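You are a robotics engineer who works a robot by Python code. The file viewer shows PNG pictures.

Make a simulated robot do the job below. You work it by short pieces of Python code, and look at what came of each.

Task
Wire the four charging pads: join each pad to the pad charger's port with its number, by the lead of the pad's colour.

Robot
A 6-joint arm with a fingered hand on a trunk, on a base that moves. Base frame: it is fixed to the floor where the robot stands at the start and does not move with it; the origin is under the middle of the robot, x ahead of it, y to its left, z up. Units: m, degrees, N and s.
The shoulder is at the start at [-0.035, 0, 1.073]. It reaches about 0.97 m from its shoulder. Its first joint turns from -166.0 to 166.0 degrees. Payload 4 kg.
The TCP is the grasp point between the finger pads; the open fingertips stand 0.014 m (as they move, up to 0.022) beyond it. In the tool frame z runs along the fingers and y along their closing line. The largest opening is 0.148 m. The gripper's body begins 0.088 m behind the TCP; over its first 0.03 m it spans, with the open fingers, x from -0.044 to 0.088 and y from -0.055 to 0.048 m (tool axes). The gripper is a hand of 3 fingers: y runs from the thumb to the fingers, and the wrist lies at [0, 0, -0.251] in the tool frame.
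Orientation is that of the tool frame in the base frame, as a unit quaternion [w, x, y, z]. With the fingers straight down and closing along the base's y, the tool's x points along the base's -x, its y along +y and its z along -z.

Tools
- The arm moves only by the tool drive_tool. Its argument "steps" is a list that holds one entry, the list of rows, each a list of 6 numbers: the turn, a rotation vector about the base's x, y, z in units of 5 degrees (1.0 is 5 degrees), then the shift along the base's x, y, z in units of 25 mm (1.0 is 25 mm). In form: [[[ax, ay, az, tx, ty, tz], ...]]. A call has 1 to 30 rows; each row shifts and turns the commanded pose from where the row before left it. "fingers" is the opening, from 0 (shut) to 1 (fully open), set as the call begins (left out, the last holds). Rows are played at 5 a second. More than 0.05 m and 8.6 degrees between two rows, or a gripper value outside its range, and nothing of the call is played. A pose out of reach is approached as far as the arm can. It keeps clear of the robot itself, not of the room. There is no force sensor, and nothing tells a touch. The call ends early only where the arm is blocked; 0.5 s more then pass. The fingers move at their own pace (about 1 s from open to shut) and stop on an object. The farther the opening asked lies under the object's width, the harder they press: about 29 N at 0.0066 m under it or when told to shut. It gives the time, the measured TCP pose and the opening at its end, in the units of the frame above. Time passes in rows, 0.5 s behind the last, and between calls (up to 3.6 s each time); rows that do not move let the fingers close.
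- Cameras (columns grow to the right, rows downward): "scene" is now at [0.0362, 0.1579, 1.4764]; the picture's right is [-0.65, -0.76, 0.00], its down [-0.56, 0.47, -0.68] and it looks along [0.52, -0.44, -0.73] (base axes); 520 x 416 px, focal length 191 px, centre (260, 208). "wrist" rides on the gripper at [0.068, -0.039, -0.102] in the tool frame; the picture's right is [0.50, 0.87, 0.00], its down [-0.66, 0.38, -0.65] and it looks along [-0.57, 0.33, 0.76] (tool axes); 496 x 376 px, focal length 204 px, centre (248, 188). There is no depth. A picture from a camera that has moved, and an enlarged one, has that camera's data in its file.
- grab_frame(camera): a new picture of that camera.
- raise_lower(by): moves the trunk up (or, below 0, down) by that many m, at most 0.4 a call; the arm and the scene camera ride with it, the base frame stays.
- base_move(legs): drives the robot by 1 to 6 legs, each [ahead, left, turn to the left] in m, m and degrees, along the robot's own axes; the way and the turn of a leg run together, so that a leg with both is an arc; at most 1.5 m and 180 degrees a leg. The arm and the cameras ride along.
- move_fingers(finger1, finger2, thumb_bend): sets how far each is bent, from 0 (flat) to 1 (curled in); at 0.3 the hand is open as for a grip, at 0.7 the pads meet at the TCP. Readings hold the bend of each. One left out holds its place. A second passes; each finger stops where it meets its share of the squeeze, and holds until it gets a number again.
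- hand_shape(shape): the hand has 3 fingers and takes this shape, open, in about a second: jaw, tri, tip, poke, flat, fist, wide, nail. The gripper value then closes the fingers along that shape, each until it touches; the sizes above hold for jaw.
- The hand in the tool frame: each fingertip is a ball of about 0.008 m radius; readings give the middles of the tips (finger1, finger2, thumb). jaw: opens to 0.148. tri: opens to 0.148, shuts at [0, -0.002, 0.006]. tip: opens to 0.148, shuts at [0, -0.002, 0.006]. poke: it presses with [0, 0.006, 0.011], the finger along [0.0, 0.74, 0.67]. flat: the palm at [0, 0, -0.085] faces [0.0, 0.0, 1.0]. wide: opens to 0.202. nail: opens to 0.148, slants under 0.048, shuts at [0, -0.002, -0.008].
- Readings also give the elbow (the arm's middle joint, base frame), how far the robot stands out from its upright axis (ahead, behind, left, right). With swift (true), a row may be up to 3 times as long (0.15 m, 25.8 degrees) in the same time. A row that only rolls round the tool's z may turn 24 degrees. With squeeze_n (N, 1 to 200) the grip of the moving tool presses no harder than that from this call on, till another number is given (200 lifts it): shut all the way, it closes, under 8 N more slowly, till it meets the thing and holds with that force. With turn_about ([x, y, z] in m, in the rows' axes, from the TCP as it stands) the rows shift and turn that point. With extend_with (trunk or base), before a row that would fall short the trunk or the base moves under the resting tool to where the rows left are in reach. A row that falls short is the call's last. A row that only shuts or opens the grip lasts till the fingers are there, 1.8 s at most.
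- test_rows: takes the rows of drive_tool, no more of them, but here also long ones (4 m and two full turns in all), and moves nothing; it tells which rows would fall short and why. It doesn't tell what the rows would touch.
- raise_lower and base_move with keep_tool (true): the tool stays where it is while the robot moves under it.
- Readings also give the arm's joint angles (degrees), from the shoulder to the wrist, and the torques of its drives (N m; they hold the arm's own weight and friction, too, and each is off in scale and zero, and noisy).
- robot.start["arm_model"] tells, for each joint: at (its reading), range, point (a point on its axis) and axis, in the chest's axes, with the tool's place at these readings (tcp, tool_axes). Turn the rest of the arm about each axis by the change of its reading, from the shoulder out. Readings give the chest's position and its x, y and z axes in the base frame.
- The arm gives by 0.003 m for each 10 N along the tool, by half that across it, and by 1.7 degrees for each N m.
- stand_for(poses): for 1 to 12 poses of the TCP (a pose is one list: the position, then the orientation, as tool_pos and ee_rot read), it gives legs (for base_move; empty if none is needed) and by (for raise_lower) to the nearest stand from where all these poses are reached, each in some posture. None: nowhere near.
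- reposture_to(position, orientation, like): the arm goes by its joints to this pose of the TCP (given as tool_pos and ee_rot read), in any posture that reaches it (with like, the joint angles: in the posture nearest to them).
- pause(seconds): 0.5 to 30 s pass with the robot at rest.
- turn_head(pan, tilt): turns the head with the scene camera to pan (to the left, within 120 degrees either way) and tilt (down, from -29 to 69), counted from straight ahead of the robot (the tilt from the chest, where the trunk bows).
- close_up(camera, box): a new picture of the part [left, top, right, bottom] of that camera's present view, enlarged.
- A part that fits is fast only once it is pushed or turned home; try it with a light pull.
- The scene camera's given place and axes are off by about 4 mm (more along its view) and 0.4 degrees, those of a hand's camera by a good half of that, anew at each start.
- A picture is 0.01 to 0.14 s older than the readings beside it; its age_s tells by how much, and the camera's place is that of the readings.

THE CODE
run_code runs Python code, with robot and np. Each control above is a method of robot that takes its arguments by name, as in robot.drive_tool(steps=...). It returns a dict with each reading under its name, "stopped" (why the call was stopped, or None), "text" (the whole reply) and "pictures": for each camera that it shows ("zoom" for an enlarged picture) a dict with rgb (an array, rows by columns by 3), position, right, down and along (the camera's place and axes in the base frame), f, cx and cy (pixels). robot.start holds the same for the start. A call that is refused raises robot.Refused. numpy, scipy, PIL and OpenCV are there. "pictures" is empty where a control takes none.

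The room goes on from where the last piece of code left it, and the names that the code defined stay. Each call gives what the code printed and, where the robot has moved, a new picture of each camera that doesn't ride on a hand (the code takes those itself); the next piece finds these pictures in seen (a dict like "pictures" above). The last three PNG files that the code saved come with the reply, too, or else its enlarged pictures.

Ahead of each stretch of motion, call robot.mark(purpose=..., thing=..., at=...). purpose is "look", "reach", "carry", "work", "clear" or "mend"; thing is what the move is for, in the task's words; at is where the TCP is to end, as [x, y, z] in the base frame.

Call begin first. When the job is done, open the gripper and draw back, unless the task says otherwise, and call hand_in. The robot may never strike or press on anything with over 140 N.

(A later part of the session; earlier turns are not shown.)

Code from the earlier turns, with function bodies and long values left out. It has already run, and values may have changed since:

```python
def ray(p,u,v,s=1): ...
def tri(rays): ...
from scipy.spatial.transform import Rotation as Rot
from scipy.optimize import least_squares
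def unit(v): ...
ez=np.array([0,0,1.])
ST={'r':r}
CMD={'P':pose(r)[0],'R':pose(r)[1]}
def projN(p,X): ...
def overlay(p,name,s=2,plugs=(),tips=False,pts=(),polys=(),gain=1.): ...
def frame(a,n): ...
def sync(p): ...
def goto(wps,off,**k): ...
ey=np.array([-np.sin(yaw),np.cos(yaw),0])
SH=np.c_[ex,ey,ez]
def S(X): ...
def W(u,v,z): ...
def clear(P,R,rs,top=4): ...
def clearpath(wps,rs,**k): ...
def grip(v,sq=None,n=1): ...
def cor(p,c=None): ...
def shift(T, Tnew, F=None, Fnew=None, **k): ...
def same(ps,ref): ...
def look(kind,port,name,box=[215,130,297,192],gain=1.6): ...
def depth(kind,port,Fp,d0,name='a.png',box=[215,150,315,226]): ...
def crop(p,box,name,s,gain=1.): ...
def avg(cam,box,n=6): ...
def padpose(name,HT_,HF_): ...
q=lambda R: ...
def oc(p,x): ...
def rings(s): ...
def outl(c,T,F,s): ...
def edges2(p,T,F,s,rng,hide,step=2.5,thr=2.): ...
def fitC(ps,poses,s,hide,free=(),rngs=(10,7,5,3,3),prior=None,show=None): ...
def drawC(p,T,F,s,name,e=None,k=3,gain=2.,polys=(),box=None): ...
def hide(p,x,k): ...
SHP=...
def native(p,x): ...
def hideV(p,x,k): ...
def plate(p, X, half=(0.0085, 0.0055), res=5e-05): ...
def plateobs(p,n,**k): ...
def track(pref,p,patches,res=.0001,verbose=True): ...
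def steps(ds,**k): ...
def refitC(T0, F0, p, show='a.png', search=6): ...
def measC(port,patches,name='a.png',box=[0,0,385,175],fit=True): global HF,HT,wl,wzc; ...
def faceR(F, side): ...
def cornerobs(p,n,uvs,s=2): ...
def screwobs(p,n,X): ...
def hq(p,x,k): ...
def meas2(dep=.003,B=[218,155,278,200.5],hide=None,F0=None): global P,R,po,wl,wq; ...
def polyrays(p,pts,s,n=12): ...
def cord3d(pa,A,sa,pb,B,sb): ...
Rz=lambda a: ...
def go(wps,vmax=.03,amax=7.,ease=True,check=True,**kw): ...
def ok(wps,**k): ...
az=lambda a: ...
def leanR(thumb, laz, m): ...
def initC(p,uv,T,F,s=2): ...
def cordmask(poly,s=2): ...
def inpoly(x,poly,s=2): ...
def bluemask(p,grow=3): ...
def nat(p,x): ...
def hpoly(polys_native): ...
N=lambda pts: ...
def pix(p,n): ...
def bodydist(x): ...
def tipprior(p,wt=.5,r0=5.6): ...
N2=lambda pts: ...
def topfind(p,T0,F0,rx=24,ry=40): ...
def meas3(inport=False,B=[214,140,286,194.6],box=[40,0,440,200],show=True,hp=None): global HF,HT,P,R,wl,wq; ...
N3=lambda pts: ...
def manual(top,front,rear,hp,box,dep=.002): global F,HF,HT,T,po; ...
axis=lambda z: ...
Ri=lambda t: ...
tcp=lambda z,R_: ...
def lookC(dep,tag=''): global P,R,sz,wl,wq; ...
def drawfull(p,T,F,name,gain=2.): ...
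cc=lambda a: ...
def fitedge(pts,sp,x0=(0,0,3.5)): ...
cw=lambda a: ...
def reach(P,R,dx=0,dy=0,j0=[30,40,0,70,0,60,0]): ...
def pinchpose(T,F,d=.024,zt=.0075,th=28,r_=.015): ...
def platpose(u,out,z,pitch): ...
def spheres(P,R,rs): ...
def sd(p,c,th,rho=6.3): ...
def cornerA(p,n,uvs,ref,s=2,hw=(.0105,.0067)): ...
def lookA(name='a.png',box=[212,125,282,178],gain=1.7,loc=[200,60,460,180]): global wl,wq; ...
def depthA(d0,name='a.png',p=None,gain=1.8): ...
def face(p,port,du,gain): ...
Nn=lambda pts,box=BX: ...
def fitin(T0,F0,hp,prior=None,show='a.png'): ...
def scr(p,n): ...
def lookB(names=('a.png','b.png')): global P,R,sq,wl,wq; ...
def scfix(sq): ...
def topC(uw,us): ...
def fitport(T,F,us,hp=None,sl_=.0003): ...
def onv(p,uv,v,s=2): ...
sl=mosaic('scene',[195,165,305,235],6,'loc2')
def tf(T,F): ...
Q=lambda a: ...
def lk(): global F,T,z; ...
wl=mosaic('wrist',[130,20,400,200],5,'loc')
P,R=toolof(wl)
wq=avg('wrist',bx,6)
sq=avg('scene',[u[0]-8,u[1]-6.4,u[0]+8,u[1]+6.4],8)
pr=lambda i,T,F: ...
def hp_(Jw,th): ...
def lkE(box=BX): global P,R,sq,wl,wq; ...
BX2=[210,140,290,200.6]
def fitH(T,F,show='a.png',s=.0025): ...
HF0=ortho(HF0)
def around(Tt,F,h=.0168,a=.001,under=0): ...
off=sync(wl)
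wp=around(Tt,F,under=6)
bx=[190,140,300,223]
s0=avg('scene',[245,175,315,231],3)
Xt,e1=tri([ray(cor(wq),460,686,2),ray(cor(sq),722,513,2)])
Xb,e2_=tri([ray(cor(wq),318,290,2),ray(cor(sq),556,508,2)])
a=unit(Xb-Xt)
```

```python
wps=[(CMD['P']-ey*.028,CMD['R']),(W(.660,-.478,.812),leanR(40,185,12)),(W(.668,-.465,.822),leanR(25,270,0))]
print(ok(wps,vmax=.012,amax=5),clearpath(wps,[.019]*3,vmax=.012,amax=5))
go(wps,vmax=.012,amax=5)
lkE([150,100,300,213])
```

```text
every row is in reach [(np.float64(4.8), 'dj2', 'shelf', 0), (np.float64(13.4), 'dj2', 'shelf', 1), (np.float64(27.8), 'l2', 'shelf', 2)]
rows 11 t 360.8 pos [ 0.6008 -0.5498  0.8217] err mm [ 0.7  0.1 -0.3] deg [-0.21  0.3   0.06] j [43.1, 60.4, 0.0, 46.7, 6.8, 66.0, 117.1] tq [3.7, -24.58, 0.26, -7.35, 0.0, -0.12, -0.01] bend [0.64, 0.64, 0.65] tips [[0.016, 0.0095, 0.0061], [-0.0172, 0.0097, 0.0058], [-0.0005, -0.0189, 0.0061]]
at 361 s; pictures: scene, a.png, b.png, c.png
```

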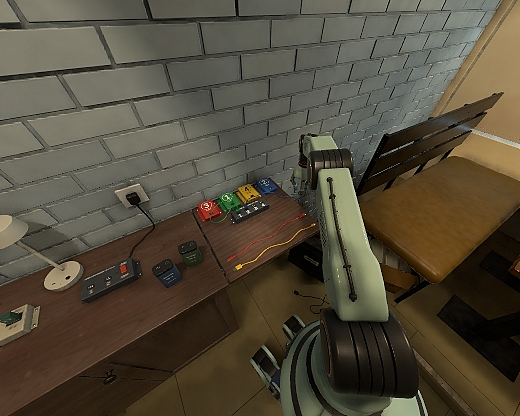

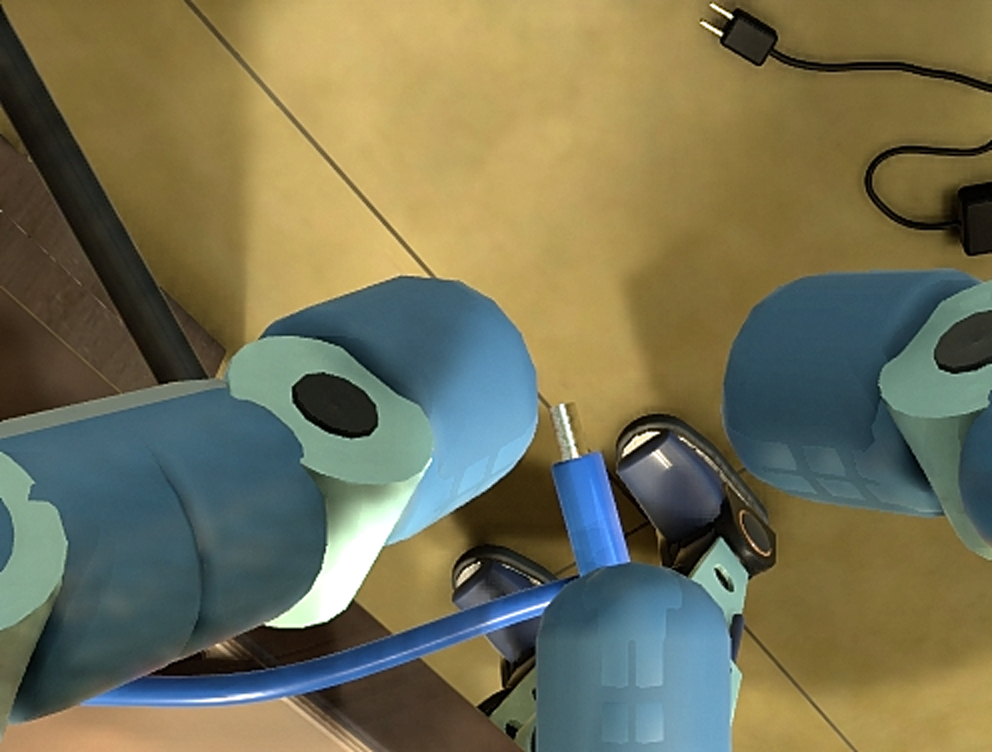

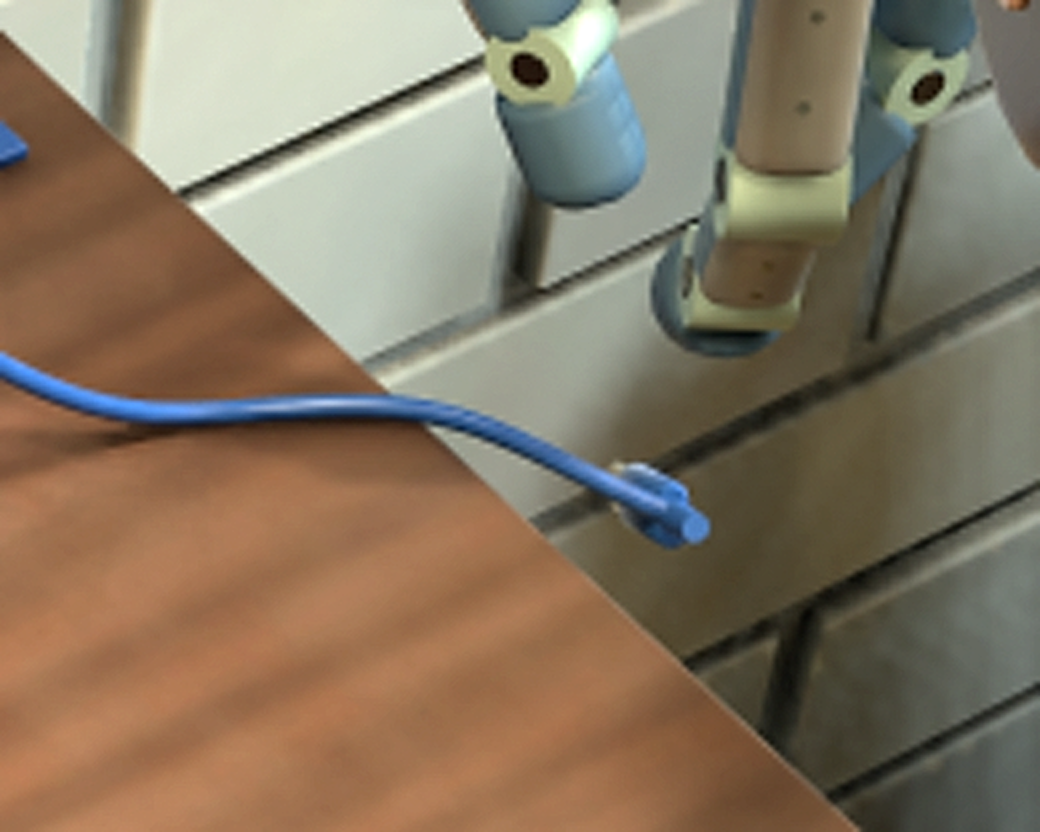

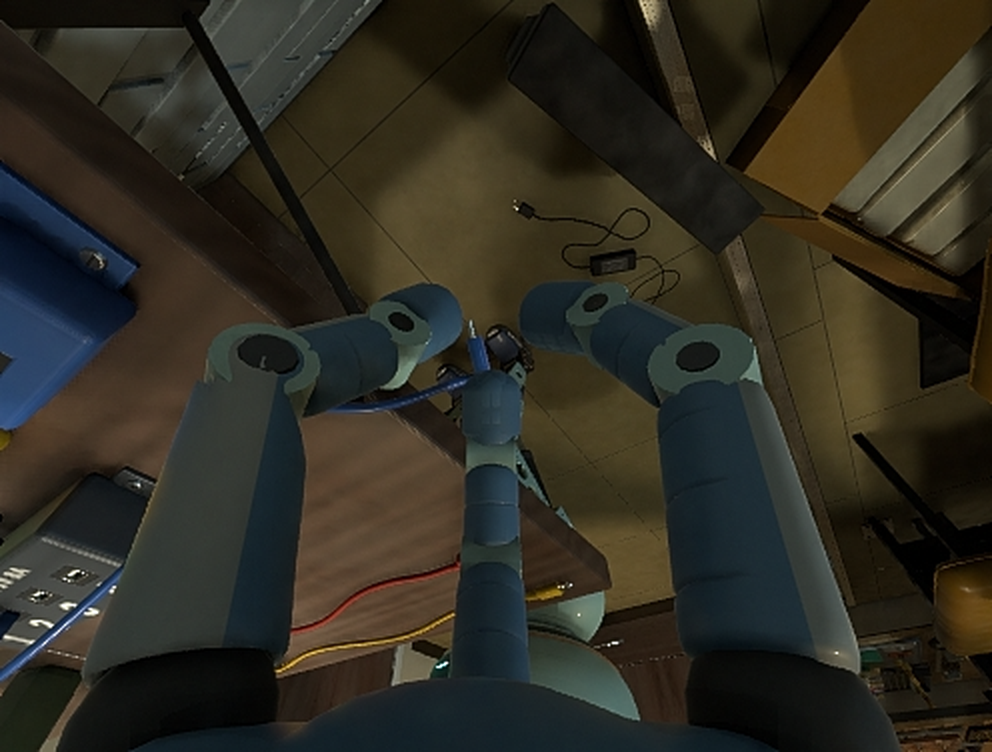

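```python
lkE([150,100,300,213])
```

```text
at 362 s; pictures: a.png, b.png, c.png
```

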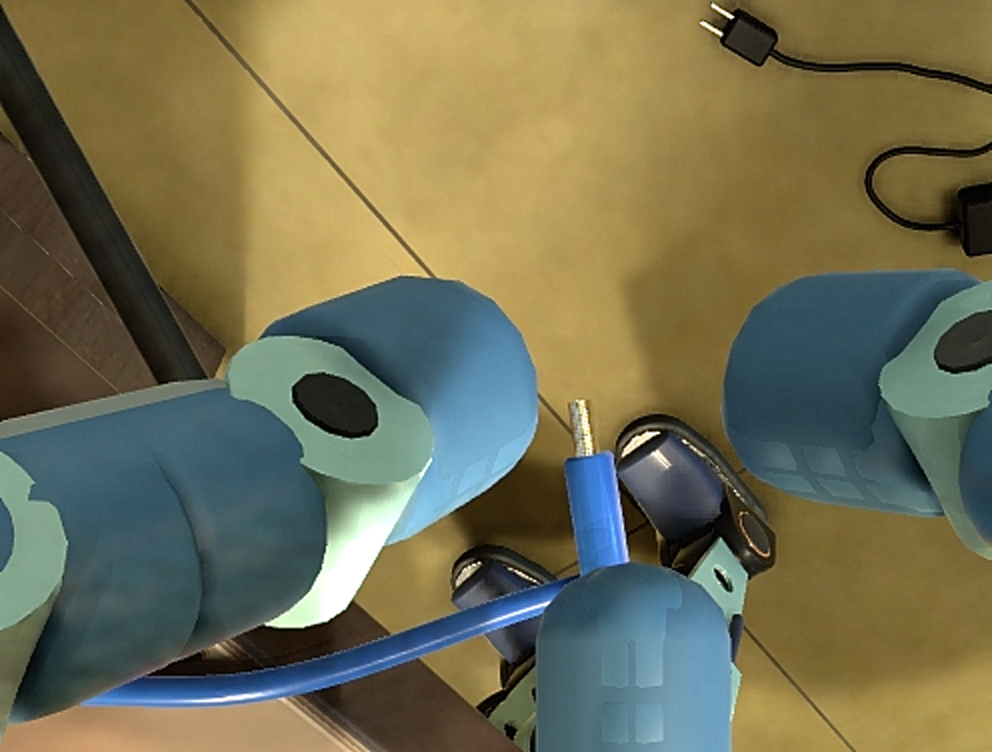

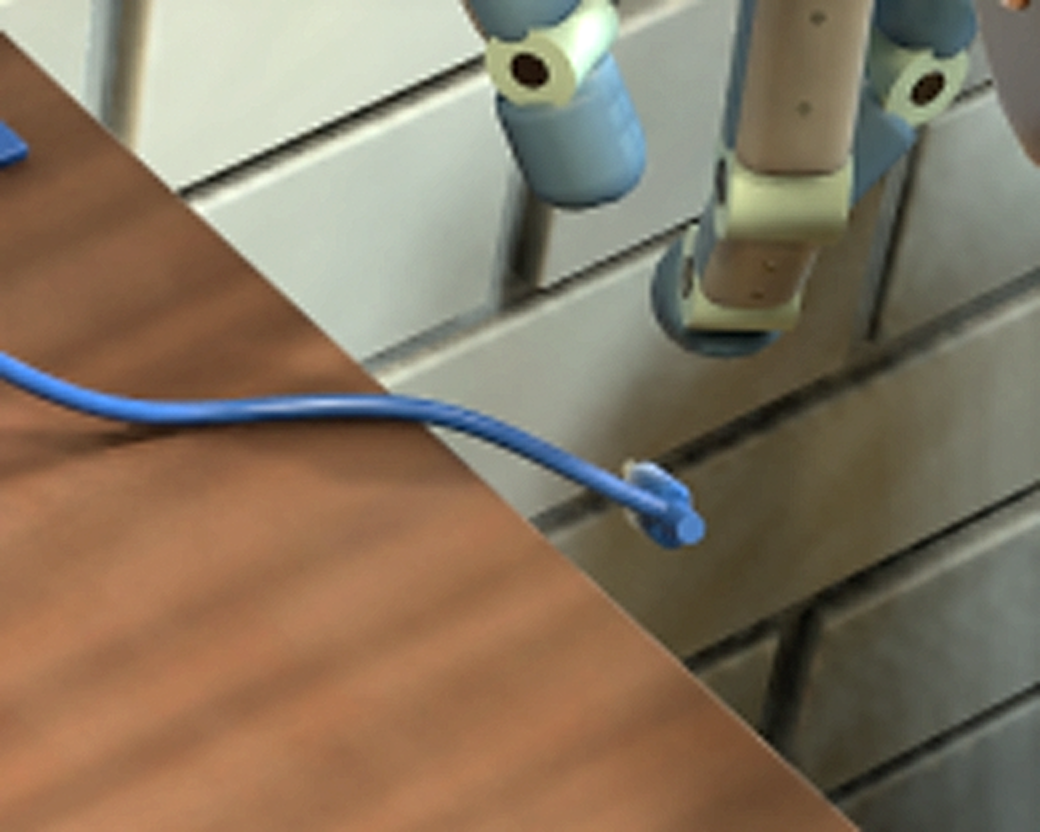

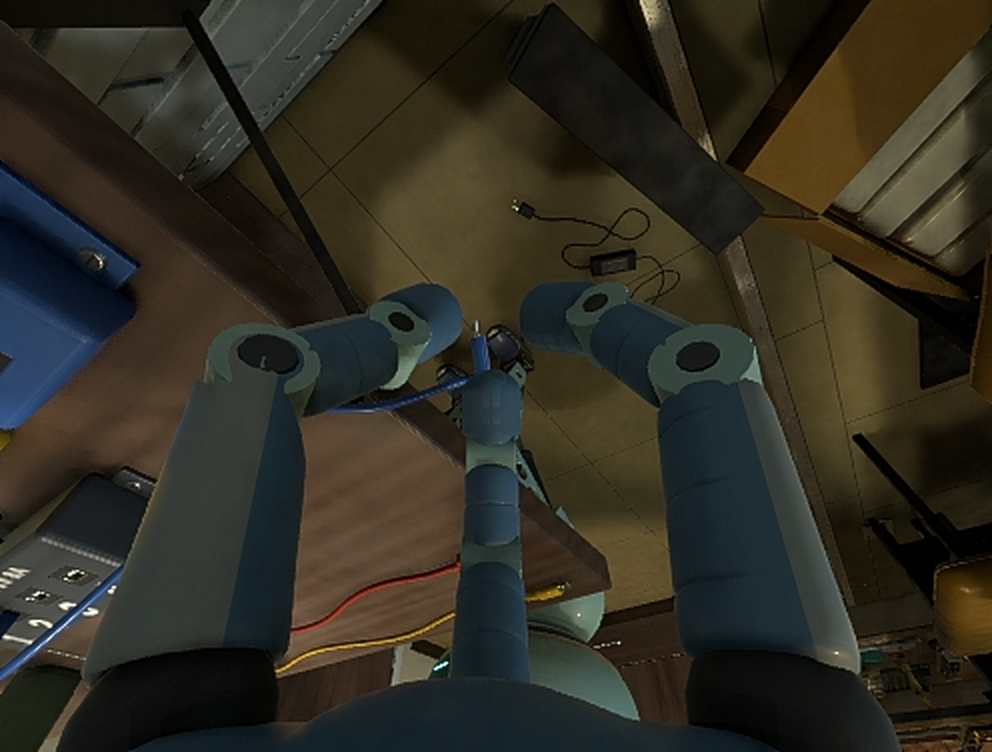

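```python
ST['r']=robot.pause(seconds=3)
lkE([190,130,290,206])
```

```text
at 365 s; pictures: scene, a.png, b.png, c.png
```

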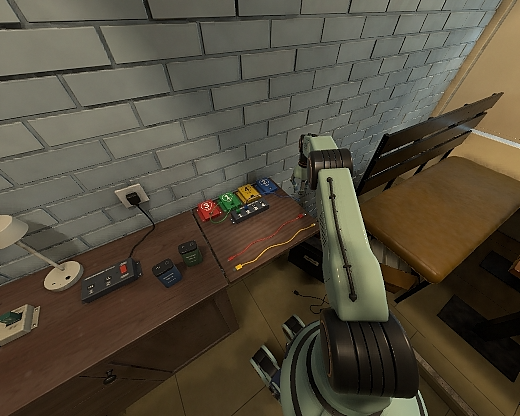

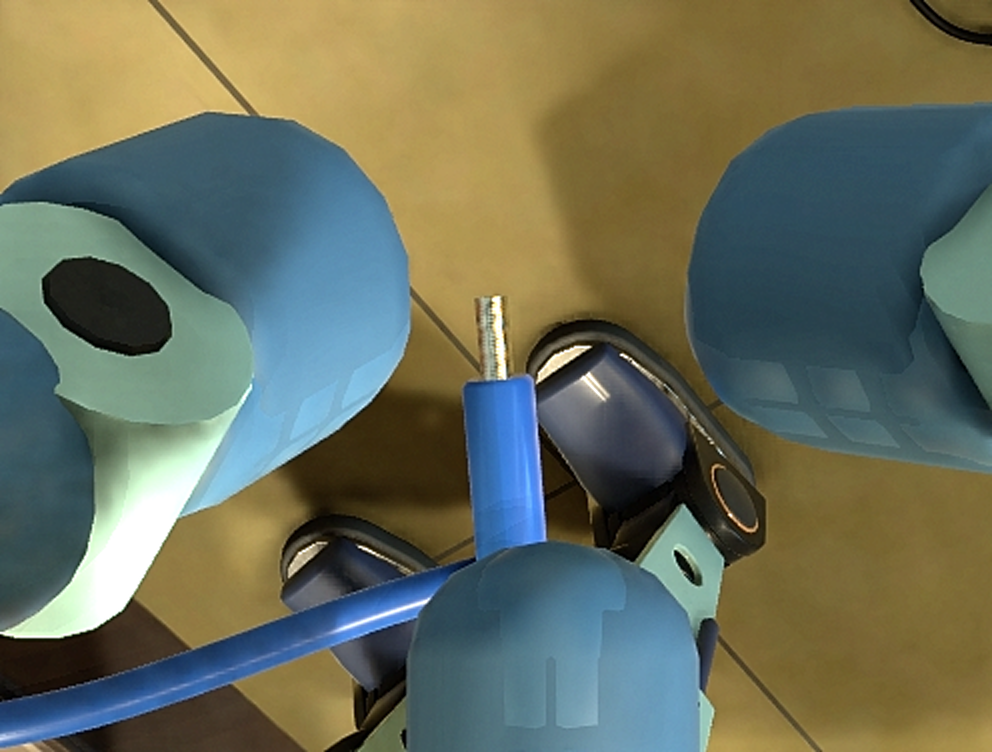

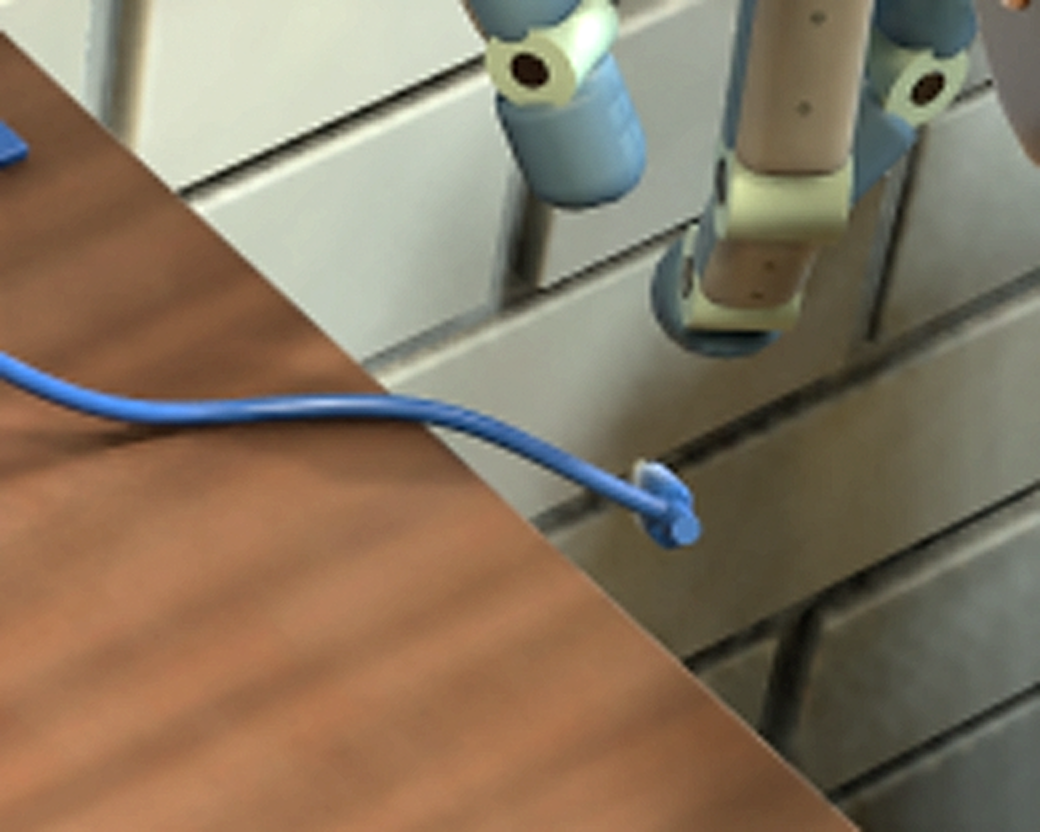

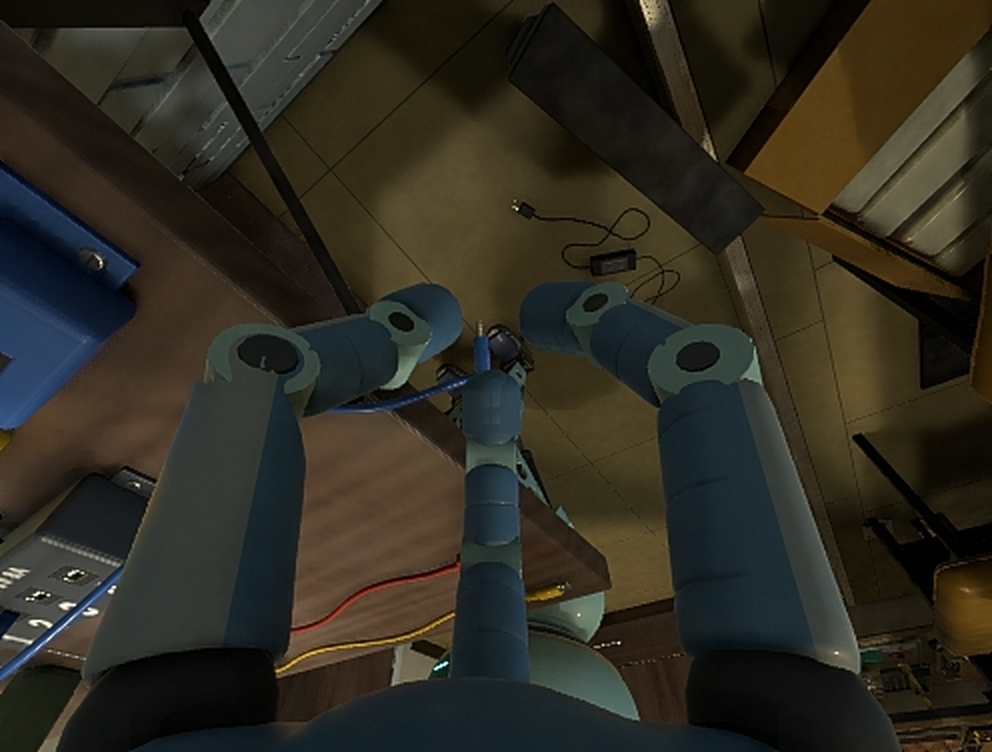

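```python
bx=[190,130,290,206]
sq=avg('scene',[290,193,302,202.6],8);same([sq],sl);overlay(sq,'b.png',2,gain=2.2)
J0=W(.637,-.440,.7824)
o,d=ray(cor(wq),490,297,2);ts=np.linspace(.1,.2,400);i=np.argmin([abs(np.linalg.norm(o+d*t-J0)-.0243)+(1 if t>np.dot(J0-o,d)+.012 else 0) for t in ts]);a=unit(o+d*ts[i]-J0);print(S(a))
hp=[Nn([(300,570),(470,555),(520,535),(600,545),(720,640),(720,752),(300,752)],bx)]
for yw in (-20,0,20):
  F0=Rot.from_rotvec(a*np.radians(yw)).as_matrix()@frame(a,R@np.array([.5,.866,0]))
  pr=lambda i,T,F:np.tile((T-F[:,2]*.0239-J0)/.002,4)
  T0=J0+a*.0239;T0=T0+(o+d*np.dot(T0+F0[:,0]*.004-o,d))-(T0+F0[:,0]*.004)
  (po,),_=fitC([wq],[(T0,F0)],SHP,hpoly(hp),rngs=(16,12,8,5,3),prior=pr,show=['a.png']);T,F=po
  print(yw,(SH.T@F).round(2).tolist(),'joint',S(T-F[:,2]*.0239))
drawC(sq,T,F,SHP,'c.png',k=6,gain=2.2)
```

```text
[ 0.7741 -0.3442 -0.5314]
med res 0.68 n 124 {}
-20 [[0.74, 0.3, 0.61], [0.6, -0.7, -0.38], [0.31, 0.64, -0.7]] joint [ 0.638  -0.4402  0.782 ]
med res 0.45 n 129 {}
0 [[0.23, -0.54, 0.81], [-0.22, -0.84, -0.5], [0.95, -0.06, -0.32]] joint [ 0.6403 -0.4397  0.7853]
med res 0.44 n 126 {}
20 [[0.23, -0.54, 0.81], [-0.22, -0.84, -0.5], [0.95, -0.06, -0.31]] joint [ 0.6404 -0.4398  0.7854]
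at 365 s; pictures: b.png, a.png, c.png
```

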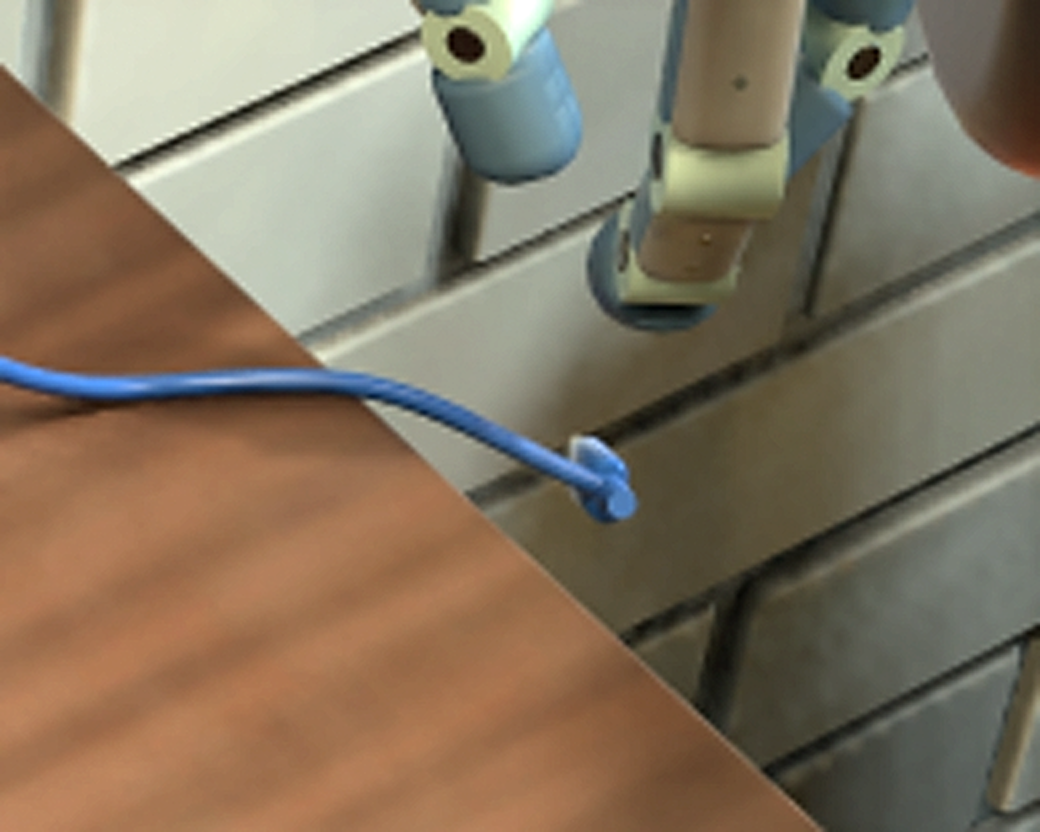

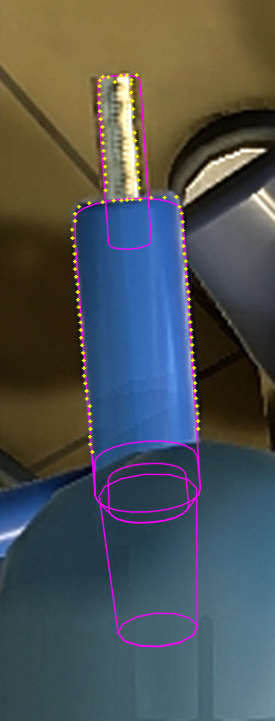

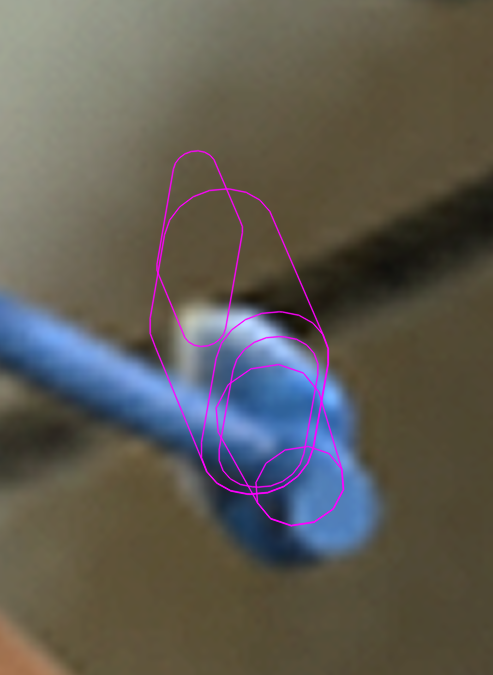

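```python
# axis from both cameras
Xt_=ray(cor(sq),622,503,2);Xc_=ray(cor(sq),578,441,2)
def f(x):
    J=J0+x[:3]*1e-3;F=Rot.from_rotvec(x[3:]).as_matrix()@Fi;T=J+F[:,2]*.0239
    return np.r_[(projN(cor(sq),T-F[:,2]*.0327)-np.array([622,503])/2)/3,(projN(cor(sq),T+F[:,0]*.004)-np.array([578,441])/2)/4,(projN(cor(wq),T+F[:,0]*.003)-np.array([491,297])/2)/1.5,(projN(cor(wq),T-F[:,2]*.0077+F[:,0]*.004)-np.array([499,379])/2)/1.5,(projN(cor(wq),T-F[:,2]*.021+F[:,0]*.003)-np.array([510,545])/2)[:1]/1.5,x[:3]/2,x[3:]/.5]
Fi=frame(W(.7,-.38,-.6),R@np.array([.5,.866,0]));so=least_squares(f,np.zeros(6));J=J0+so.x[:3]*1e-3;F=Rot.from_rotvec(so.x[3:]).as_matrix()@Fi;T=J+F[:,2]*.0239
print(S(J),(SH.T@F).round(2).tolist(),so.fun.round(1));drawC(sq,T,F,SHP,'c.png',k=6,gain=2.2);drawC(wq,T,F,SHP,'a.png')
for laz,m in ((150,0),(150,10),(150,15),(165,15),(170,20),(180,20)):
    R_=Rot.from_rotvec(np.cross(ez,az(laz))*np.radians(m)).as_matrix()@leanR(30,0,0)
    P_=T-F[:,2]*.015-R_@(HF0[:,0]*.0055+np.array([0,0,.0062]))
    print(laz,m,clear(P_,R_,[.017]*3,2),np.degrees(np.arccos(R_[:,2]@F[:,2])).round(),(R_@HF0[:,1]@F).round(2))
```

```text
[ 0.6388 -0.4395  0.7821] [[0.55, -0.44, 0.71], [-0.19, -0.89, -0.4], [0.81, 0.09, -0.57]] [-1.  -0.2 -1.5  0.4  0.4 -1.1 -0.5  1.3  0.8  0.9  0.1 -0.1 -0.3  0.1
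  0.2]
150 0 [(np.float64(7.7), 'dj1', 'shelf'), (np.float64(7.7), 'dj2', 'shelf')] 55.0 [-0.11  0.99 -0.01]
150 10 [(np.float64(2.8), 'l1', 'shelf'), (np.float64(5.2), 'mj1', 'shelf')] 45.0 [-0.11  0.99 -0.01]
150 15 [(np.float64(-0.2), 'mj1', 'shelf'), (np.float64(1.4), 'l1', 'shelf')] 40.0 [-0.11  0.99 -0.01]
165 15 [(np.float64(1.8), 'mj1', 'shelf'), (np.float64(3.2), 'l1', 'shelf')] 41.0 [-0.16  0.99  0.04]
170 20 [(np.float64(-1.1), 'mj1', 'shelf'), (np.float64(3.6), 'l1', 'shelf')] 37.0 [-0.19  0.98  0.08]
180 20 [(np.float64(1.7), 'mj1', 'shelf'), (np.float64(5.3), 'l1', 'shelf')] 38.0 [-0.23  0.97  0.11]
at 365 s; pictures: c.png, a.png
```

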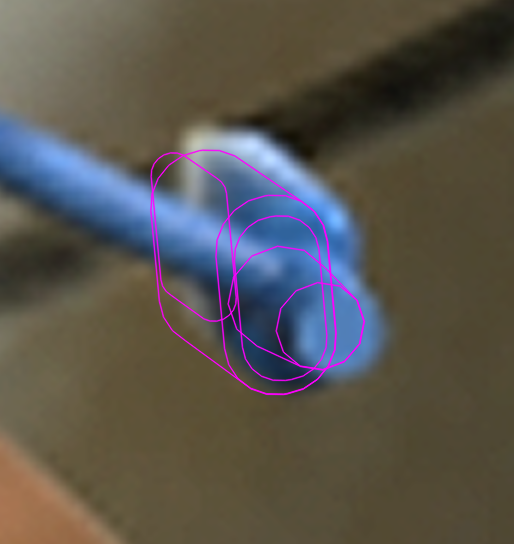

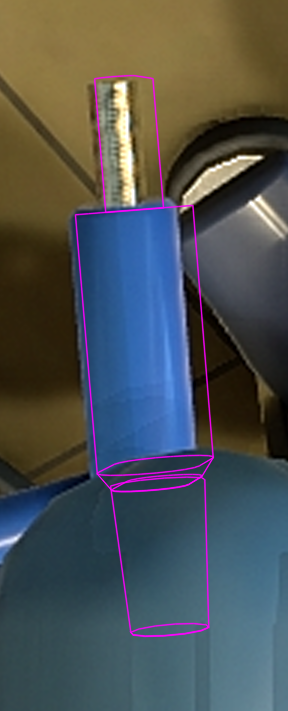

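```python
T=T+W(.0005,-.0008,0);off=sync(wl)
R_=leanR(20,170,6);P_=T-F[:,2]*.015-R_@(HF0[:,0]*.0055+np.array([0,0,.0062]))
wps=[(P_+ez*.032,R_),(P_+ez*.015,R_),(P_,R_)]
print(clear(P_,R_,[.019]*3,2),S(P_))
goto(wps,off,vmax=.01,amax=5)
lkE([195,125,305,208])
```

```text
[(np.float64(0.5), 'l1', 'shelf'), (np.float64(2.0), 'dj1', 'shelf')] [ 0.6408 -0.4402  0.7827]
rows 9 t 367.2 pos [ 0.5757 -0.5221  0.7844] err mm [ 0.7 -0.6 -0.2] deg [-0.17  0.36  0.02] j [43.5, 52.5, 0.0, 70.6, 13.0, 45.2, 116.3] tq [1.66, -21.89, -0.02, -5.83, 0.49, 0.07, 0.03] bend [0.64, 0.64, 0.65] tips [[0.016, 0.0095, 0.0061], [-0.0148, 0.0104, 0.006], [-0.0005, -0.0189, 0.0061]]
at 367 s; pictures: scene, a.png, b.png, c.png
```

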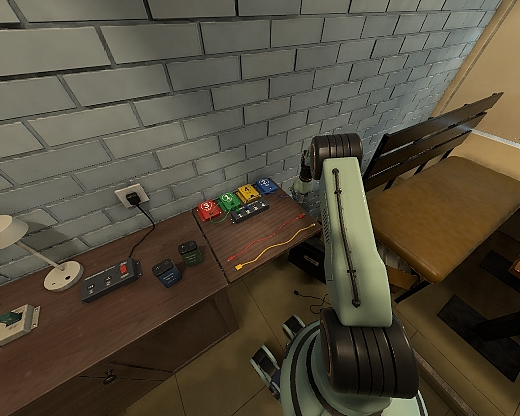

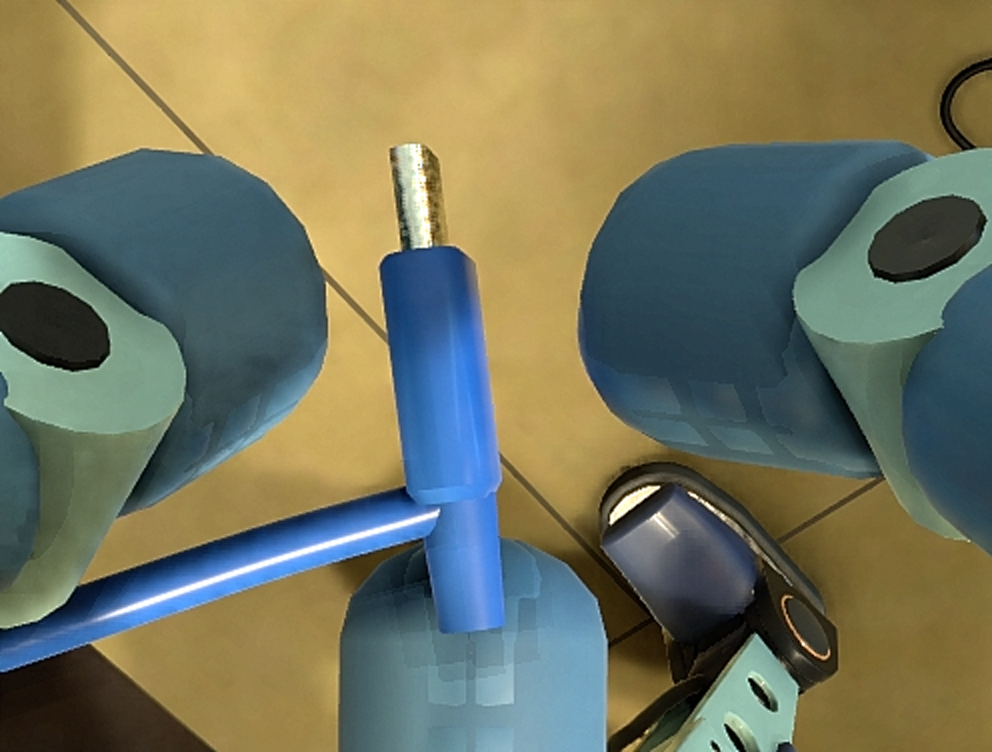

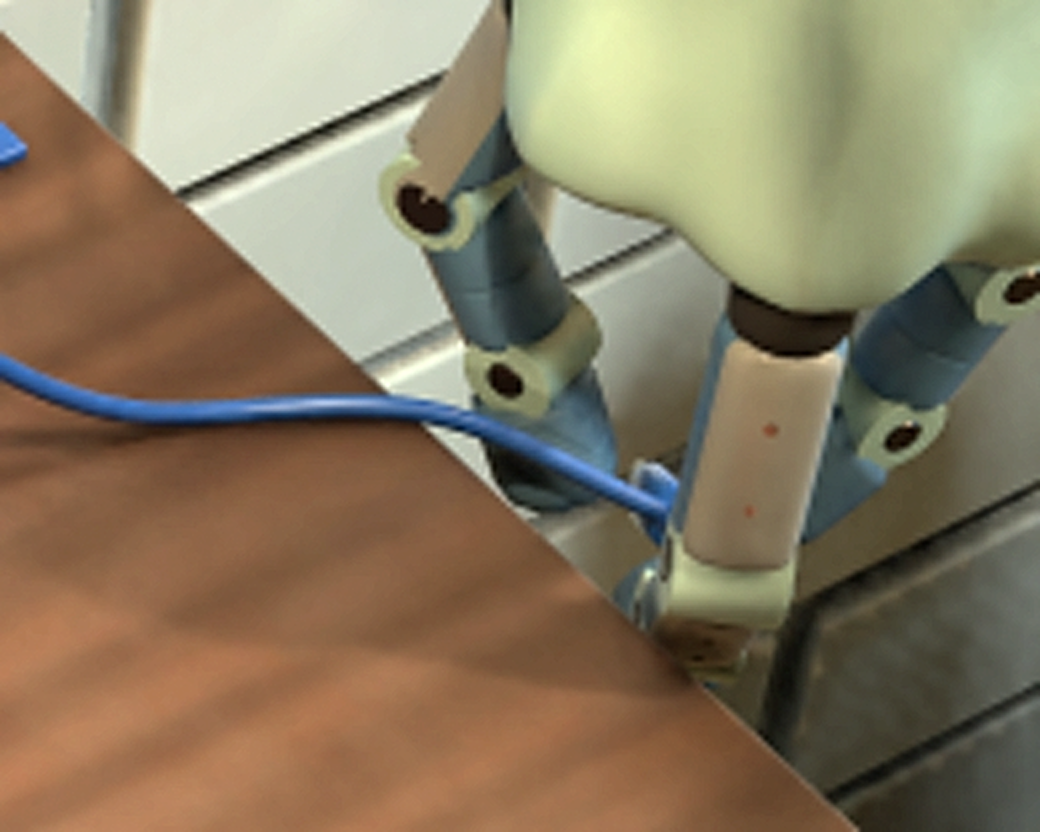

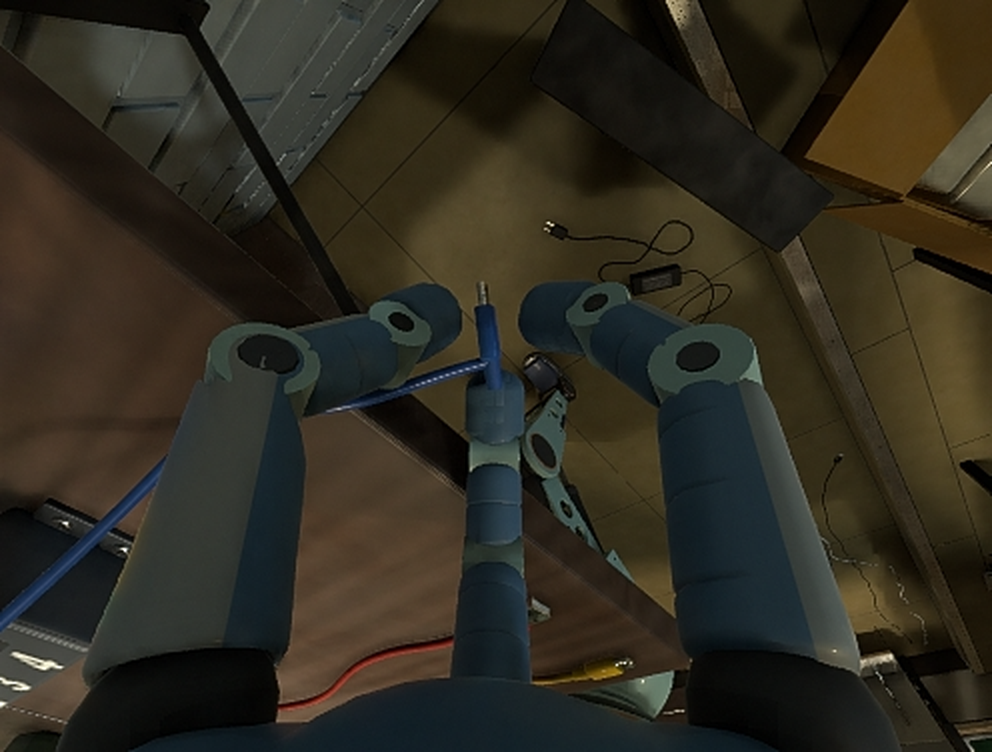

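```python
grip(0,3,1)
lkE([195,115,305,198])
```

```text
None t 368.3 pos [0.5754, -0.5206, 0.7842] width 0.003 bend [0.69, 0.69, 0.69] tips [[0.0085, 0.006, 0.0057], [-0.0075, 0.0046, 0.0046], [-0.0003, -0.0085, 0.0058]] tq [3.62, -23.25, 0.25, -6.33, 0.01, -0.22, -0.01]
at 368 s; pictures: scene, a.png, b.png, c.png
```

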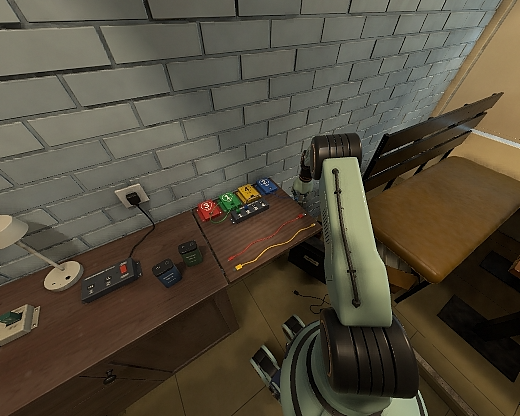

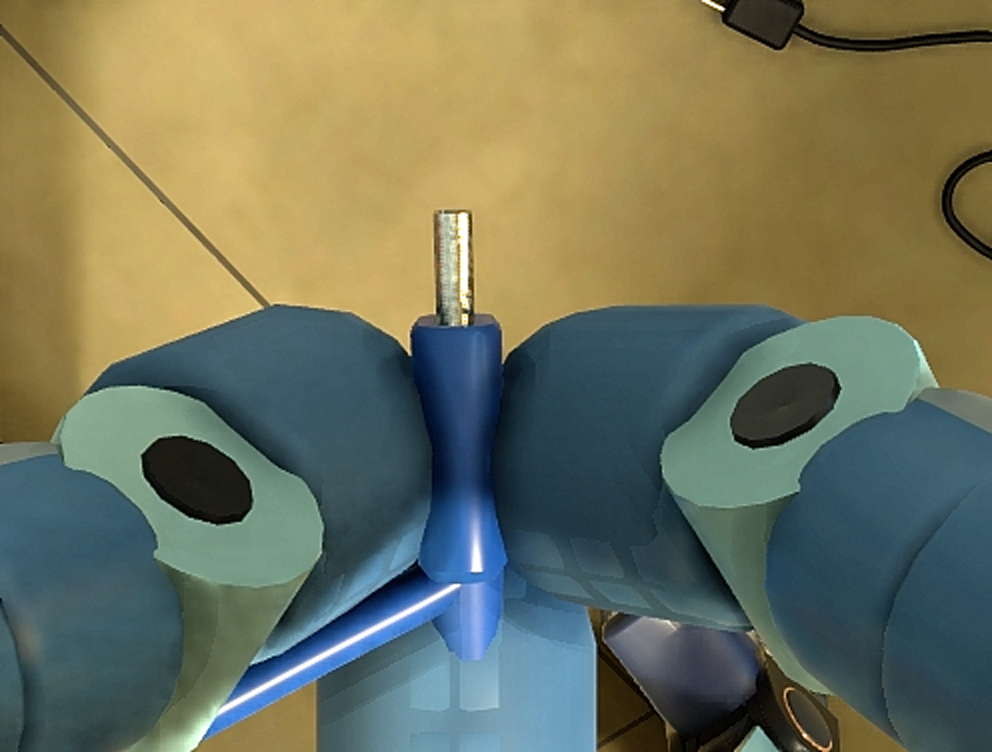

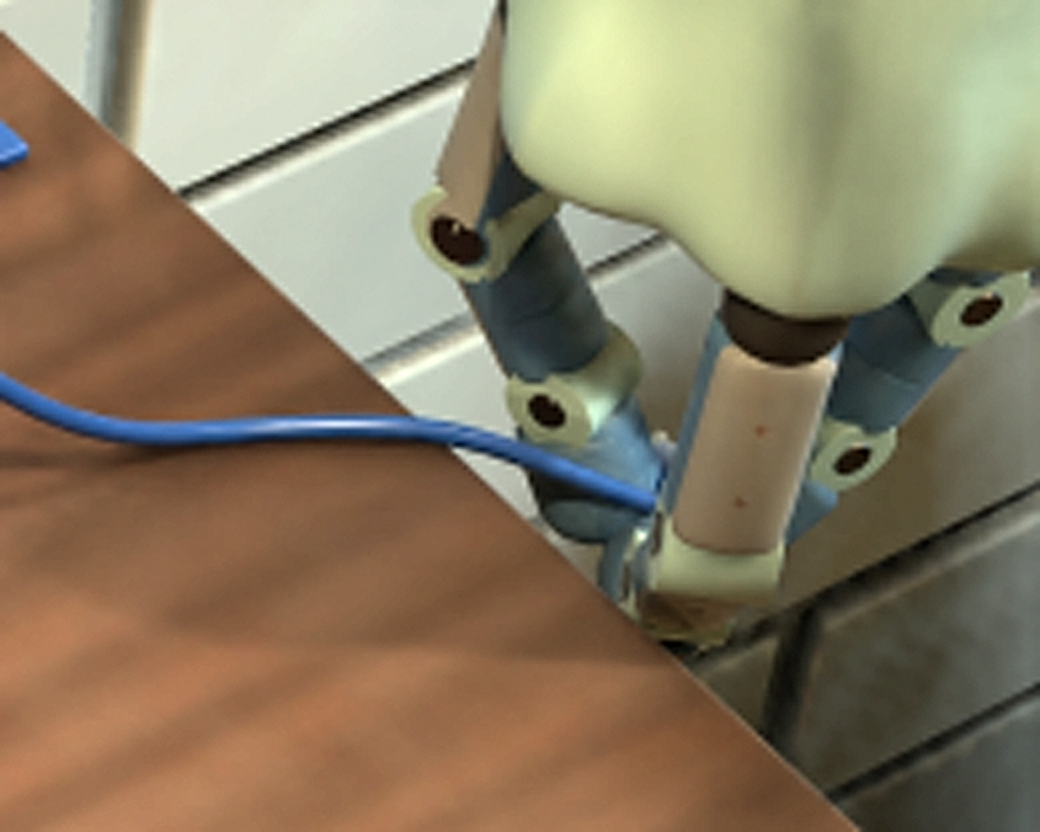

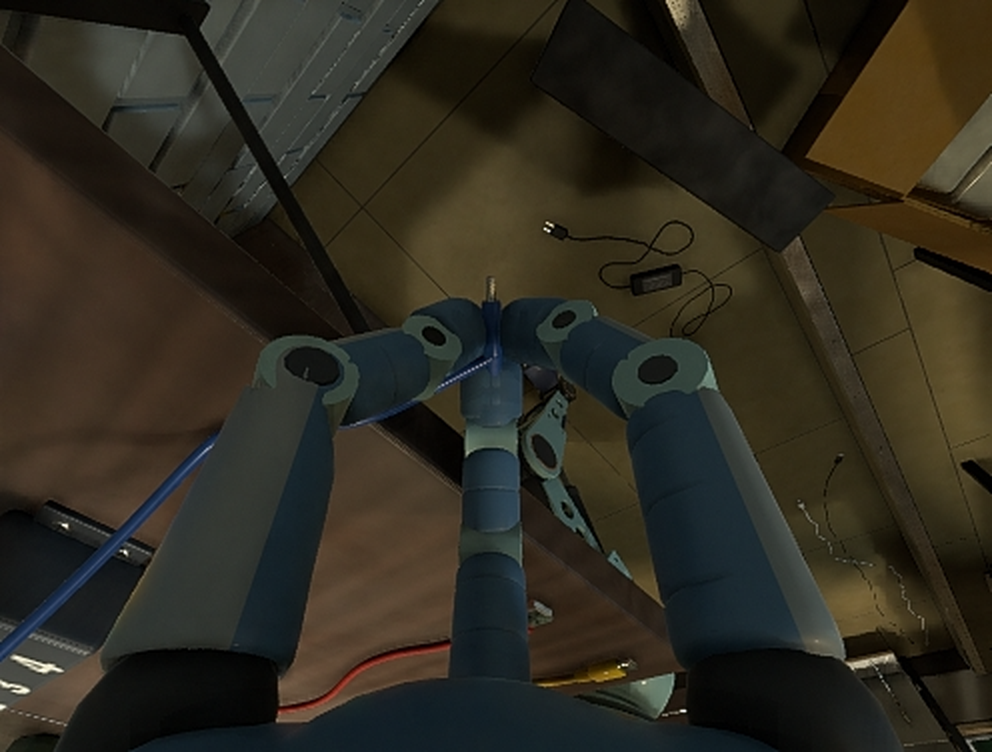

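```python
wps=[(W(.645,-.445,.81),leanR(18,170,3)),(W(.675,-.447,.835),leanR(12,310,6)),(W(.690,-.447,.81),leanR(10,310,12)),(W(.686,-.447,.787),leanR(10,310,12))]
print(ok(wps,vmax=.015,amax=5),clearpath(wps,[.009]*3,vmax=.015,amax=5),clear(*wps[-1],[.019]*3,2))
go(wps,vmax=.015,amax=5)
lkE([195,115,305,198])
```

```text
would fall short: row 5, 6 (row 5: the arm is stretched; short by 0.005 m and 1.0 degrees; no clear posture re [(np.float64(5.1), 'l1', 'shelf', 0), (np.float64(9.7), 'dj1', 'shelf', 1), (np.float64(14.8), 'dj1', 'shelf', 8)] [(np.float64(8.6), 'dj1', 'shelf'), (np.float64(13.3), 'cap1', 'shelf')]
Traceback (most recent call last):
  File "code344", line 4, in <module>
    go(wps,vmax=.015,amax=5)
    ~~^^^^^^^^^^^^^^^^^^^^^^
  File "code138", line 6, in go
    if 'every row is in reach' not in t: raise RuntimeError(t)
                                         ^^^^^^^^^^^^^^^^^^^^^
RuntimeError: would fall short: row 5, 6 (row 5: the arm is stretched; short by 0.005 m and 1.0 degrees; no clear posture reaches the last pose from here; it does with the base 0.071 m ahead and -0.071 to the left; it does with the tool turned by [1.0, -29.0, -5.0] degrees about the base axes; with extend_with the robot looks for a place from which the rows are in reach)
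fingertips at the last pose, as now bent (base frame): [[0.614, -0.542, 0.78], [0.615, -0.526, 0.783], [0.629, -0.533, 0.779]]
at 368 s; pictures: scene
```

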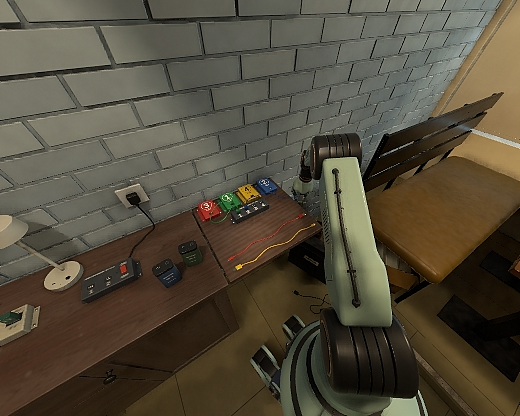

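```python
wps=[(W(.645,-.445,.81),leanR(18,170,3)),(W(.675,-.447,.835),leanR(14,310,0)),(W(.690,-.447,.81),leanR(12,290,2)),(W(.686,-.447,.787),leanR(12,290,3))]
print(ok(wps,vmax=.015,amax=5),clearpath(wps,[.009]*3,vmax=.015,amax=5),clear(*wps[-1],[.019]*3,2))
go(wps,vmax=.015,amax=5)
lkE([195,115,305,198])
```

```text
every row is in reach [(np.float64(5.1), 'l1', 'shelf', 0), (np.float64(9.7), 'dj1', 'shelf', 1), (np.float64(12.6), 'dj1', 'shelf', 8)] [(np.float64(6.5), 'dj1', 'shelf'), (np.float64(10.8), 'l1', 'shelf')]
rows 8 t 370.4 pos [ 0.6207 -0.5351  0.7871] err mm [ 0.4 -0.7  0.1] deg [-0.04  0.28  0.04] j [41.5, 68.0, 0.0, 36.4, 8.5, 71.1, 131.4] tq [3.58, -26.08, 0.13, -7.14, 0.05, -0.21, -0.03] bend [0.69, 0.7, 0.7] tips [[0.0085, 0.006, 0.0057], [-0.0075, 0.0046, 0.0046], [-0.0003, -0.0085, 0.0058]]
at 370 s; pictures: scene, a.png, b.png, c.png
```

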